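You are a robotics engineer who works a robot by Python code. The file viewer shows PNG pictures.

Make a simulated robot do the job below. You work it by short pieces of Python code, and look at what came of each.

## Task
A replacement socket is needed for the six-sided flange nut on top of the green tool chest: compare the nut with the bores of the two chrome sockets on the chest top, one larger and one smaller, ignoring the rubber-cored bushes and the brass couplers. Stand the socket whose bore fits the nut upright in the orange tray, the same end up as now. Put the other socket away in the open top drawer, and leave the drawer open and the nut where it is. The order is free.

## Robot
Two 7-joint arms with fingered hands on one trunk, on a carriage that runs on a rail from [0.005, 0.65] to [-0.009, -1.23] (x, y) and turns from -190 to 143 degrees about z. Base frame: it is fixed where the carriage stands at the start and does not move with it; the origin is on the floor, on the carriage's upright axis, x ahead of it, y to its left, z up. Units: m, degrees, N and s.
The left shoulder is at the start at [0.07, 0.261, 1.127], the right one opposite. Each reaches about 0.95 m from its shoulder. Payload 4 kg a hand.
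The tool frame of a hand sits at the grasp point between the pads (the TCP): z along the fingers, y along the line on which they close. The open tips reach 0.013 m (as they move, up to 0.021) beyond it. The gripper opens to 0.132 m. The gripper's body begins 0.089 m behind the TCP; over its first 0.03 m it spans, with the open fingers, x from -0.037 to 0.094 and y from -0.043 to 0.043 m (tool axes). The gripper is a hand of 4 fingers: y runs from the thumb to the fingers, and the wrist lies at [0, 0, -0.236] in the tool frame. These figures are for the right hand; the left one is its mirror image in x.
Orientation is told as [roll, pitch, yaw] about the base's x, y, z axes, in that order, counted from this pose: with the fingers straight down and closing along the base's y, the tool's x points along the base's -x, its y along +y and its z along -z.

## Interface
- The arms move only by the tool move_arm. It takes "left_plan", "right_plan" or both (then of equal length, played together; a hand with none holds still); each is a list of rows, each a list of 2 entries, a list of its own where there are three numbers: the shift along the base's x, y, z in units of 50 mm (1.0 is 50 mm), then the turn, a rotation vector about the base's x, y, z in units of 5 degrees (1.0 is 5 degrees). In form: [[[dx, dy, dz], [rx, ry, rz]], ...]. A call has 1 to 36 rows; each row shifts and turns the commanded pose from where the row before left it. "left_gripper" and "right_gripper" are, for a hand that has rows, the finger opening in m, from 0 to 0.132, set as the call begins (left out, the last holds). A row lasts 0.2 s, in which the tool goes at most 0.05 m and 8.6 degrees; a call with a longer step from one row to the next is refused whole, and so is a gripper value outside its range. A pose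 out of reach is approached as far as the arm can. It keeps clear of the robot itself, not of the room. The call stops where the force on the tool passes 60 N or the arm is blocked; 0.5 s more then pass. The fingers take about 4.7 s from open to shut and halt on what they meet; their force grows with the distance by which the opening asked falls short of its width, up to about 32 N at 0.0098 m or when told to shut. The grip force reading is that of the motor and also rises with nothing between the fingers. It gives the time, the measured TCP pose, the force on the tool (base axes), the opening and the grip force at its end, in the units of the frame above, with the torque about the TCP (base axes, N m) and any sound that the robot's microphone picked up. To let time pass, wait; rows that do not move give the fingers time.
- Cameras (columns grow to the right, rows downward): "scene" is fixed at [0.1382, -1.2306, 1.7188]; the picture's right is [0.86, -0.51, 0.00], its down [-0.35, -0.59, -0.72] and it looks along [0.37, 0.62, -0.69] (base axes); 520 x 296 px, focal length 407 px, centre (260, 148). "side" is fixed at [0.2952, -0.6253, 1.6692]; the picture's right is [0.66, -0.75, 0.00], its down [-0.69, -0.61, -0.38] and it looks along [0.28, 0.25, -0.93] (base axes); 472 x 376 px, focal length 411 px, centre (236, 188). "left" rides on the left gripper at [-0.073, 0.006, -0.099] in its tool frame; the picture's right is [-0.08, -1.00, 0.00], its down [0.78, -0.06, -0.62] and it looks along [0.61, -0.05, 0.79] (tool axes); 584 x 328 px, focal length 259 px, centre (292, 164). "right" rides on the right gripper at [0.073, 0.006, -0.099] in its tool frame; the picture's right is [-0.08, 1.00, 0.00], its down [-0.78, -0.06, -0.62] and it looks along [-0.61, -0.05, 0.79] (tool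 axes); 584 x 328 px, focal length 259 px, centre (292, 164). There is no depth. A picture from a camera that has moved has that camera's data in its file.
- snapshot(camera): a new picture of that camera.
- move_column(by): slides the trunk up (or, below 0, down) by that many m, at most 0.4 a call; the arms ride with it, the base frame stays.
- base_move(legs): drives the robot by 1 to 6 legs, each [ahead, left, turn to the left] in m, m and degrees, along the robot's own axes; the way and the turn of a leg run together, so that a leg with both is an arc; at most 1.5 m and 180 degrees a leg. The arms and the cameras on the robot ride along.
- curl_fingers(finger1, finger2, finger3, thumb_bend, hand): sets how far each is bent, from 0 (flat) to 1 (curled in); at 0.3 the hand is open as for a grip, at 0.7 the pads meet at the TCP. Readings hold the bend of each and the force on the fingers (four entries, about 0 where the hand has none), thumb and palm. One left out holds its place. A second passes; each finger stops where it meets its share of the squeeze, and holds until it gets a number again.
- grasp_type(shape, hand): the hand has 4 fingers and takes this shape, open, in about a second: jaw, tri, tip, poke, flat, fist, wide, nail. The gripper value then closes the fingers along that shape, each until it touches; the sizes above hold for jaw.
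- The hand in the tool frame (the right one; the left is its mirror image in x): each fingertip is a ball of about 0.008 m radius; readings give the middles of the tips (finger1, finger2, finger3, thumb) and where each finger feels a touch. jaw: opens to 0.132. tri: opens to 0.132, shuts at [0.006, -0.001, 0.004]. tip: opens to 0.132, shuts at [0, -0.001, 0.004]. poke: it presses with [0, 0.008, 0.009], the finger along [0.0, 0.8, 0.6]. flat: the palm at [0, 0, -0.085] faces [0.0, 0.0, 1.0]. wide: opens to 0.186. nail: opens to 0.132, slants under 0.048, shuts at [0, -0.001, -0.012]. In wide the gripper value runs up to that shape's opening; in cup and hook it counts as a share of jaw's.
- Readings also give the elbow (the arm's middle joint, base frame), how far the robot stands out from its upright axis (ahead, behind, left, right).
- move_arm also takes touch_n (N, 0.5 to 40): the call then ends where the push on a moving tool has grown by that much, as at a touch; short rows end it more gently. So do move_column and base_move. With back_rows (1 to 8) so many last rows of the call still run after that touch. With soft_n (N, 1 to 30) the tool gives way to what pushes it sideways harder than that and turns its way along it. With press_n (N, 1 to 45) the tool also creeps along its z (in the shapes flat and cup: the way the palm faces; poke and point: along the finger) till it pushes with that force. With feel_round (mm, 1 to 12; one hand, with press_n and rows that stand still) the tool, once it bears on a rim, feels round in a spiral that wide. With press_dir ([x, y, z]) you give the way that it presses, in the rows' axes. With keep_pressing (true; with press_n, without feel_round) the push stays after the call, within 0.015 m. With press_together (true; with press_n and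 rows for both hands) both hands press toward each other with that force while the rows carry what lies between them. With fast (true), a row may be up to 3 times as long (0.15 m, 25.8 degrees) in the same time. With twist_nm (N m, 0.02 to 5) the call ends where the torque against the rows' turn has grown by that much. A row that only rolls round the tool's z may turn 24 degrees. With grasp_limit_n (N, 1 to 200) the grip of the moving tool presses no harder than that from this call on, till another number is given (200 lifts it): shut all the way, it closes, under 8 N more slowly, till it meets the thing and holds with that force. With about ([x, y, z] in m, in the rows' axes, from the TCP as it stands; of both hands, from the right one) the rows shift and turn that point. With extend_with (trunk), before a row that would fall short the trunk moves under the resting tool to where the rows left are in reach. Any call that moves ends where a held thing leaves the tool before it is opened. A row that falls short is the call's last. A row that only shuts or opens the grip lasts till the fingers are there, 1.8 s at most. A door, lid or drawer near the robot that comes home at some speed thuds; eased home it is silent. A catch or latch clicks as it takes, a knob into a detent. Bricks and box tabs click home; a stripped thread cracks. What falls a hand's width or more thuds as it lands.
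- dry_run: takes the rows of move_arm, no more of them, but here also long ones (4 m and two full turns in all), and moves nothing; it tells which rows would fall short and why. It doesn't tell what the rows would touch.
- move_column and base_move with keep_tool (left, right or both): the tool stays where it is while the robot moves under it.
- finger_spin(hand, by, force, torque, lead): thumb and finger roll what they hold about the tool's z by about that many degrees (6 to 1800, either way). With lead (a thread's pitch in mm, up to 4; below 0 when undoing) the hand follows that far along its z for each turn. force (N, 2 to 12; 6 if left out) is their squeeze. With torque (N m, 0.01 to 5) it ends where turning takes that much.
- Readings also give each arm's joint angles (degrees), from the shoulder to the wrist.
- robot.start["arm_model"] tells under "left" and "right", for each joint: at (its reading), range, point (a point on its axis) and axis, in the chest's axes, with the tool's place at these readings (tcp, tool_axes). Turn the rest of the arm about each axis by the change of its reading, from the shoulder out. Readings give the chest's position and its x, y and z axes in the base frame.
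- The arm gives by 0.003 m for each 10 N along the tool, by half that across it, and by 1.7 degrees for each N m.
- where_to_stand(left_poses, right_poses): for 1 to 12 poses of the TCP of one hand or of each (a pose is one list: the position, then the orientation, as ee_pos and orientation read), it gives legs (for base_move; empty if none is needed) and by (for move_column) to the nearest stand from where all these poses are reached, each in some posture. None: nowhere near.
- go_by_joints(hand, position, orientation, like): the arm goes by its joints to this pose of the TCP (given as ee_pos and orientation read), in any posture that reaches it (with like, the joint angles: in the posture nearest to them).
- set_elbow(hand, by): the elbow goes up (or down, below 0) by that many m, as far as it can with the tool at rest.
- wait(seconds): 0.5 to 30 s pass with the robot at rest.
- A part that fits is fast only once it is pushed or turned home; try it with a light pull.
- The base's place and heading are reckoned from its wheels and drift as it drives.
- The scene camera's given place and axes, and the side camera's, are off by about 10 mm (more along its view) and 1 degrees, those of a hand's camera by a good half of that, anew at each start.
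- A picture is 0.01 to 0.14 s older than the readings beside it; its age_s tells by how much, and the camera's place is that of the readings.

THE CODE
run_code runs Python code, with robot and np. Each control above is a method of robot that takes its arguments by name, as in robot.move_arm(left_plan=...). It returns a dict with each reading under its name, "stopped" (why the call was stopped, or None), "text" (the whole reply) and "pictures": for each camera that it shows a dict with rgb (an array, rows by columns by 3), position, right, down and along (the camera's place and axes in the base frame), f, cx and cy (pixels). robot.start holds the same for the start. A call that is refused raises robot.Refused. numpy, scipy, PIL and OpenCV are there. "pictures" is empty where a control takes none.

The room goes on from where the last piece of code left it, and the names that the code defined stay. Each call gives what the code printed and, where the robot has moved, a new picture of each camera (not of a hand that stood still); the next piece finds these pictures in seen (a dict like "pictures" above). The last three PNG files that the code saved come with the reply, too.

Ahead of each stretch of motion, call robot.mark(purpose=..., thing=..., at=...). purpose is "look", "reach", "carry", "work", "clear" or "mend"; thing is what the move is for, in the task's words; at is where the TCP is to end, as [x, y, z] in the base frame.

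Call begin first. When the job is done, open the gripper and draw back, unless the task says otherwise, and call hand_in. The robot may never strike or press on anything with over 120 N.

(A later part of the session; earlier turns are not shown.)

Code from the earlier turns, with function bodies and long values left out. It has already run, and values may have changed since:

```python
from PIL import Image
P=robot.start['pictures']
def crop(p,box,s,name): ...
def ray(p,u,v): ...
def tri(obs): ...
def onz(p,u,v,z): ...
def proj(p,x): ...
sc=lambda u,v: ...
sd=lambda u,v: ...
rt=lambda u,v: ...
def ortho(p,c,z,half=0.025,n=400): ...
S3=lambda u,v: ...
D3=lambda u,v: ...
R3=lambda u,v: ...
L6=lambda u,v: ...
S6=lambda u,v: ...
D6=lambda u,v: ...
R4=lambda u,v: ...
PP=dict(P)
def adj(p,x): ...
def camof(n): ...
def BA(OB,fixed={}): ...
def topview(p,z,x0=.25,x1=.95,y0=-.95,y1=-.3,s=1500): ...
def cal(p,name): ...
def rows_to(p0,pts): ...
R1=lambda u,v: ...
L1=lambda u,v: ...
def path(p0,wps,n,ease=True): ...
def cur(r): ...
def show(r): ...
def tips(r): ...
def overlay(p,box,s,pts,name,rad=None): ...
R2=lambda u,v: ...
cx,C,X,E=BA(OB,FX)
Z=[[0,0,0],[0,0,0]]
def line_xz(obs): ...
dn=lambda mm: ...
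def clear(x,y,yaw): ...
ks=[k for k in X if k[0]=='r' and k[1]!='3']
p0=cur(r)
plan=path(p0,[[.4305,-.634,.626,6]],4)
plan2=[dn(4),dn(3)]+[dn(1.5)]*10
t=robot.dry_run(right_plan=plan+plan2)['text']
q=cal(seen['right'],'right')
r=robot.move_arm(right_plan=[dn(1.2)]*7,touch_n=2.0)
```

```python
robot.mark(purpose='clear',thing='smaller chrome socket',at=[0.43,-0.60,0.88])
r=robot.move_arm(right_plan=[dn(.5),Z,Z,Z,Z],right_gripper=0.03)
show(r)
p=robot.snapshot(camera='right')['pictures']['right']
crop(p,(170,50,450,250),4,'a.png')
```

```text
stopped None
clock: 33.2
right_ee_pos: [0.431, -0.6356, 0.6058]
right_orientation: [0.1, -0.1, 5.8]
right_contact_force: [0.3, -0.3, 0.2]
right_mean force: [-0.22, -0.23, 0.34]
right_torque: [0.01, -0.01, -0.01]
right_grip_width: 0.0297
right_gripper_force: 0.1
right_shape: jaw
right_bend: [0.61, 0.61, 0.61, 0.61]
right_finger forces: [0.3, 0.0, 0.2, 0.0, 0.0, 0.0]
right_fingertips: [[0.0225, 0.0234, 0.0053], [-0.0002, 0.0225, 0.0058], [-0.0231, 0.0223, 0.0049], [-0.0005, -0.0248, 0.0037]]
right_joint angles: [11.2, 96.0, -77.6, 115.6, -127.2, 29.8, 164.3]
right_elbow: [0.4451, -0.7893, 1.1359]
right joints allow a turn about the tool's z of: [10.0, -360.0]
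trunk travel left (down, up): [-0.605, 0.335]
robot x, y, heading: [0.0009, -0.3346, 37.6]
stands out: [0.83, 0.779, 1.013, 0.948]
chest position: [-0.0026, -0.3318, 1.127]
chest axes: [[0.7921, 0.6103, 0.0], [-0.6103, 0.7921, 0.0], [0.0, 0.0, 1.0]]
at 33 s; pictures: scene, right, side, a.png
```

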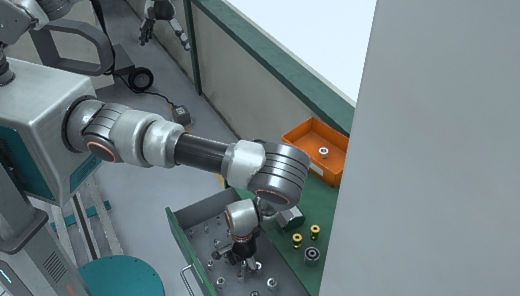

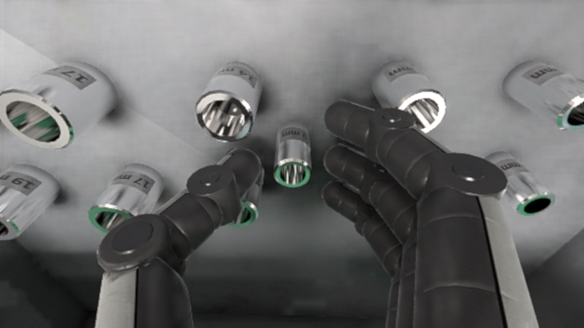

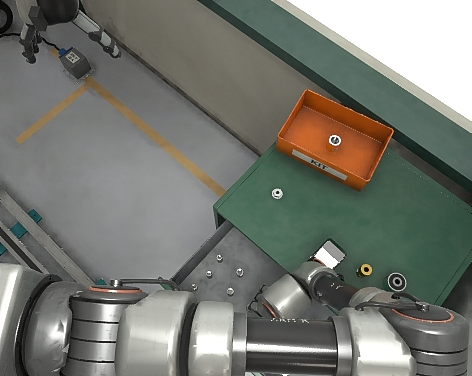

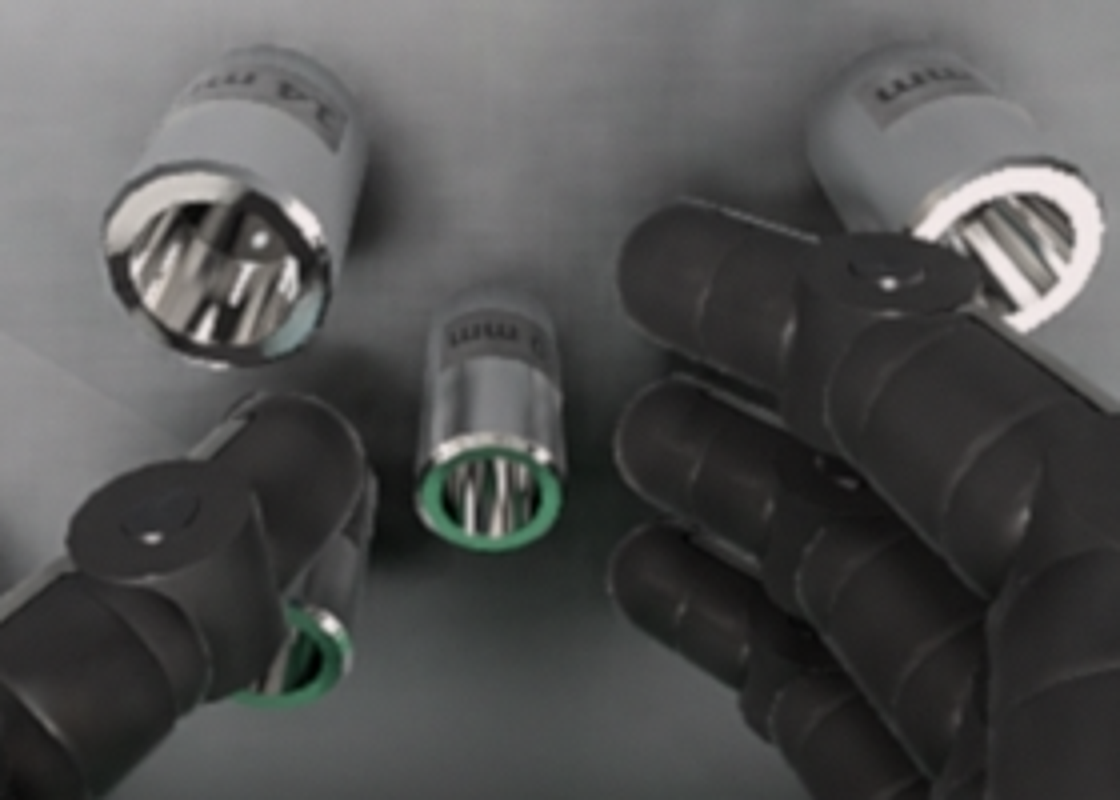

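```python
r=robot.move_arm(right_plan=[[[0,-.01,.05],[0,0,0]],[[0,-.01,.12],[0,0,0]],dn(-14),dn(-24)])
print(r['stopped'],r['right_ee_pos'],r['right_finger forces'],[l for l in r['text'].split('\n') if 'sound' in l])
PP['right_8']=robot.snapshot(camera='right')['pictures']['right']
if r['stopped'] is None:
    p0=cur(r)
    r=robot.move_arm(right_plan=path(p0,[[.43,-.63,.75,8],[.425,-.58,.86,15],[.42,-.52,.92,20]],12),right_gripper=0.09)
show(r)
q=cal(PP['right_8'],'right')
overlay(q,(60,0,540,260),3,[X[k] for k in ks],'a.png')
s2=robot.snapshot(camera='scene')['pictures']['scene'];d2=robot.snapshot(camera='side')['pictures']['side']
def pair(a,b,box,s,name):
    Image.fromarray(np.hstack([np.array(Image.fromarray(p['rgb']).crop(box).resize(((box[2]-box[0])*s,(box[3]-box[1])*s),Image.BICUBIC)) for p in (a,b)])).save(name)
pair(P['scene'],s2,(160,110,360,296),4,'b.png');pair(P['side'],d2,(230,80,430,340),4,'c.png')
```

```text
None [0.4325, -0.6367, 0.6513] [0.1, 0.0, 0.1, 0.0, 0.0, 0.0] []
stopped None
clock: 39.3
right_ee_pos: [0.4232, -0.5351, 0.9098]
right_orientation: [-0.2, 0.2, 18.5]
right_contact_force: [0.3, -0.6, -0.1]
right_torque: [-0.01, -0.01, -0.04]
right_grip_width: 0.0885
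right_gripper_force: 0.0
right_shape: jaw
right_bend: [0.43, 0.43, 0.43, 0.44]
right_finger forces: [0.1, 0.1, 0.1, 0.0, 0.0, 0.0]
right_fingertips: [[0.0226, 0.0527, 0.0061], [0.0001, 0.0531, 0.0065], [-0.0234, 0.0514, 0.0057], [-0.0003, -0.0545, 0.0039]]
right_joint angles: [113.8, 115.1, -102.5, 143.9, -88.3, 103.6, 139.3]
right_elbow: [0.3359, -0.8464, 1.07]
right hand out of reach, approached as far as the arm can: row 11 (row 11: joint 4 at its end (1 is at the shoulder); short by 0.01 m and 1.0 degrees)
right joints allow a turn about the tool's z of: [30.0, -310.0]
trunk travel left (down, up): [-0.605, 0.335]
robot x, y, heading: [0.0009, -0.3346, 37.6]
stands out: [0.83, 0.779, 1.013, 0.948]
chest position: [-0.0033, -0.3319, 1.1272]
chest axes: [[0.7921, 0.6104, 0.0002], [-0.6104, 0.7921, 0.0], [-0.0002, -0.0001, 1.0]]
at 39 s; pictures: scene, right, side, a.png, b.png, c.png
```

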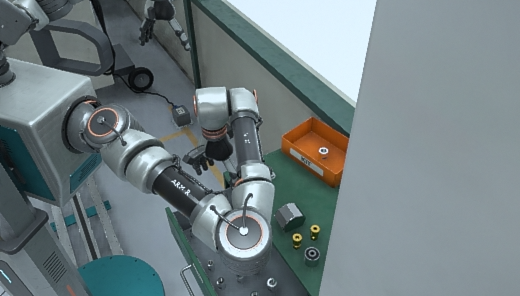

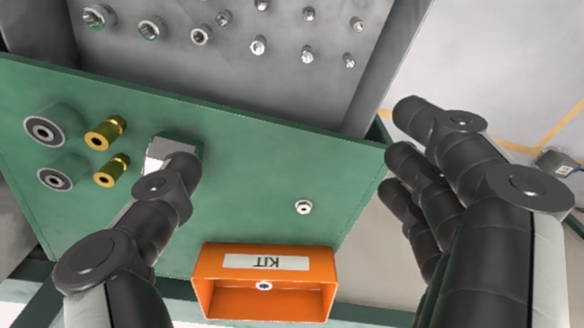

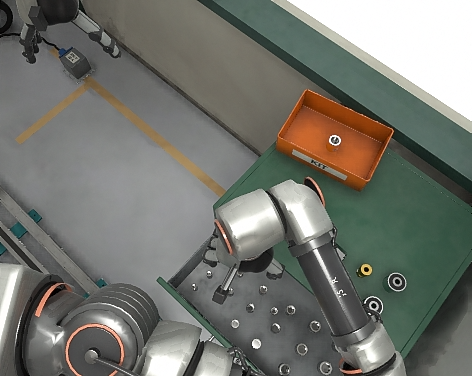

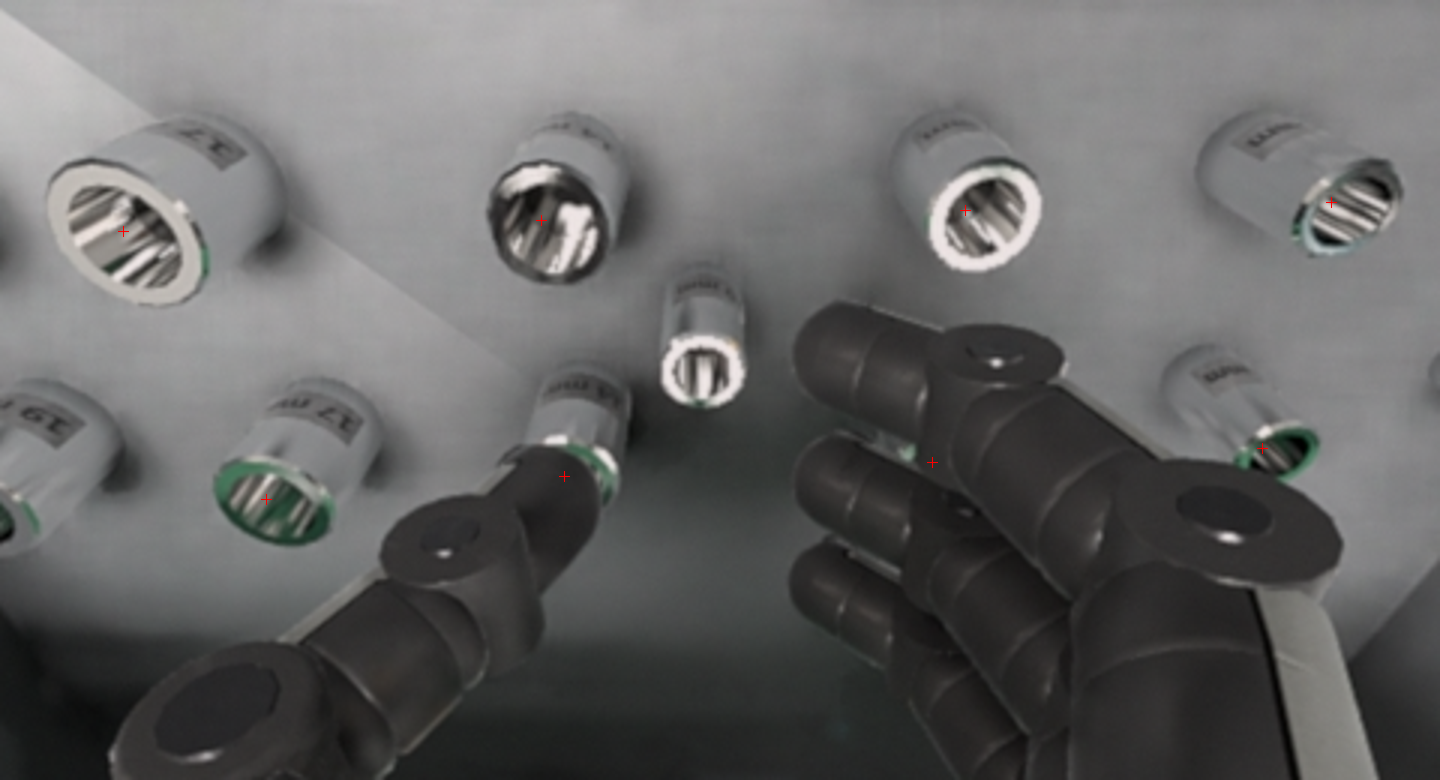

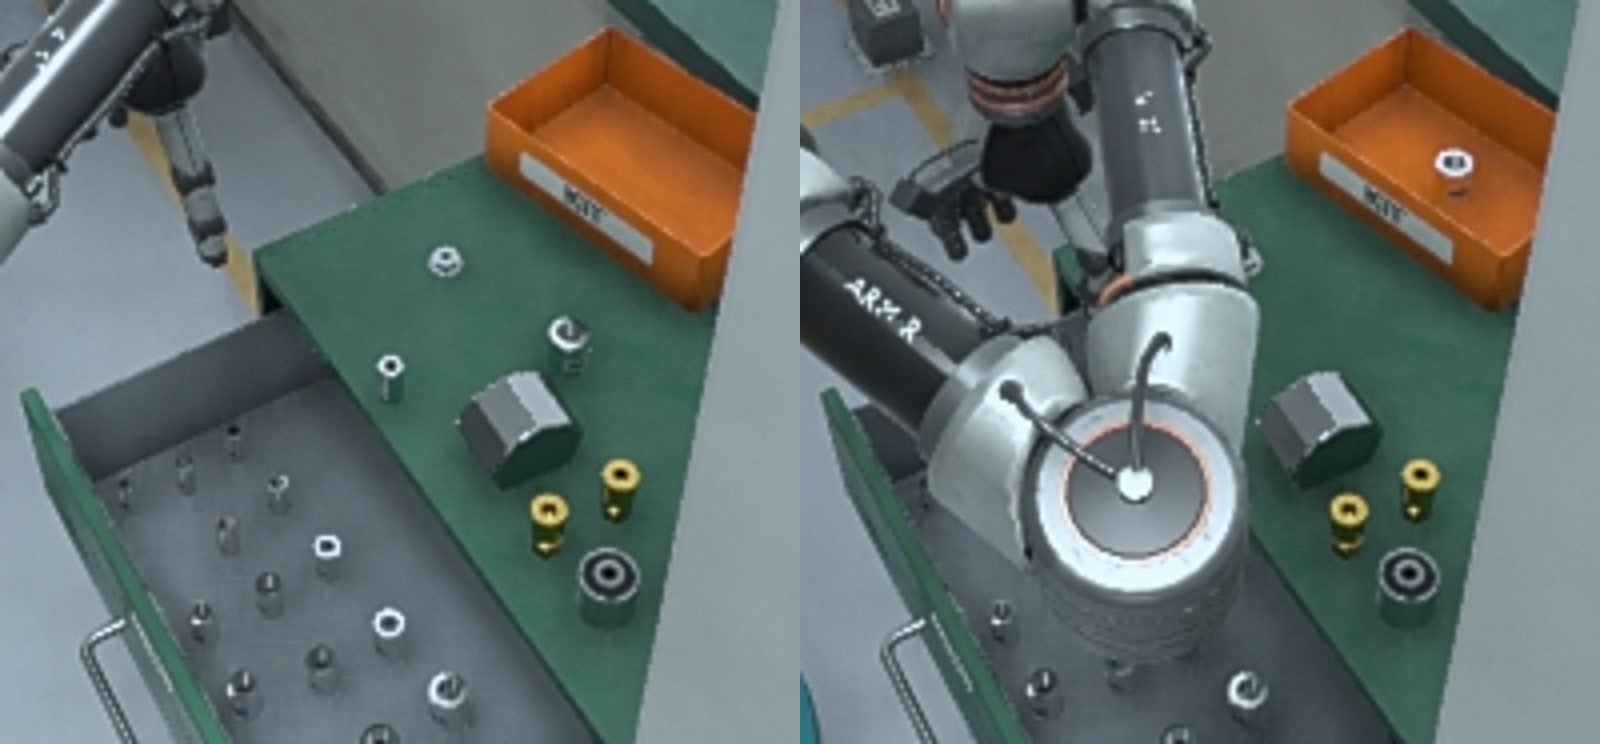

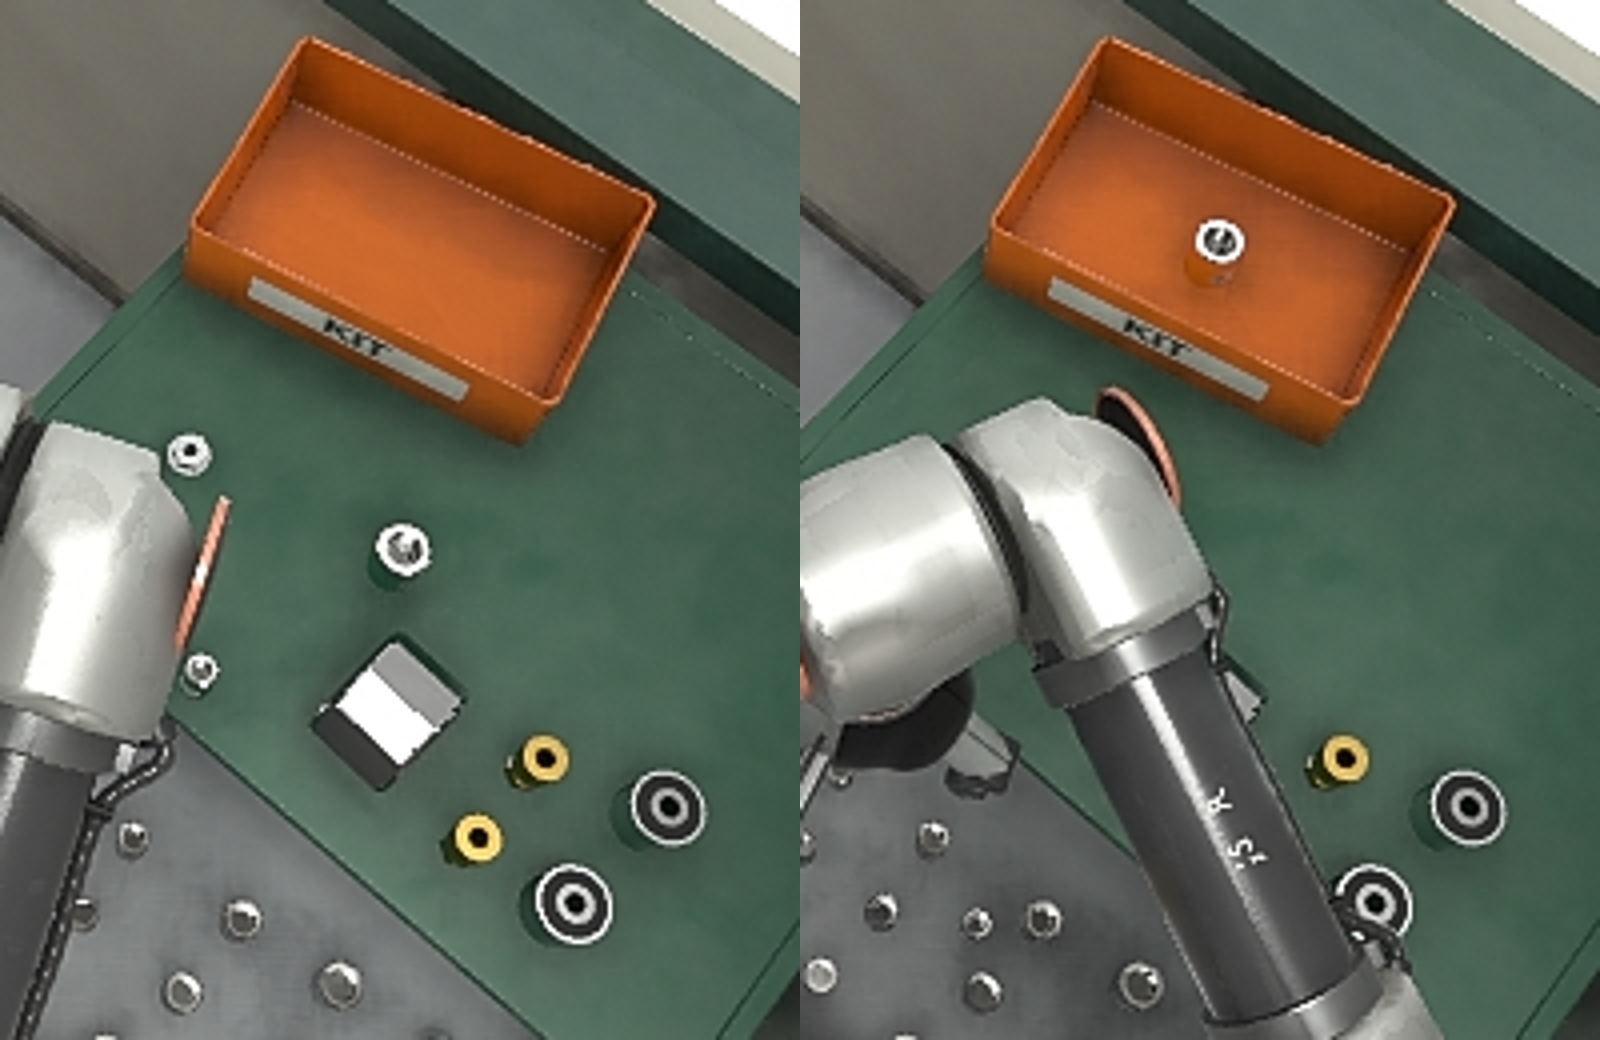

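Request:
hand_in()

```text
Handed in.
```

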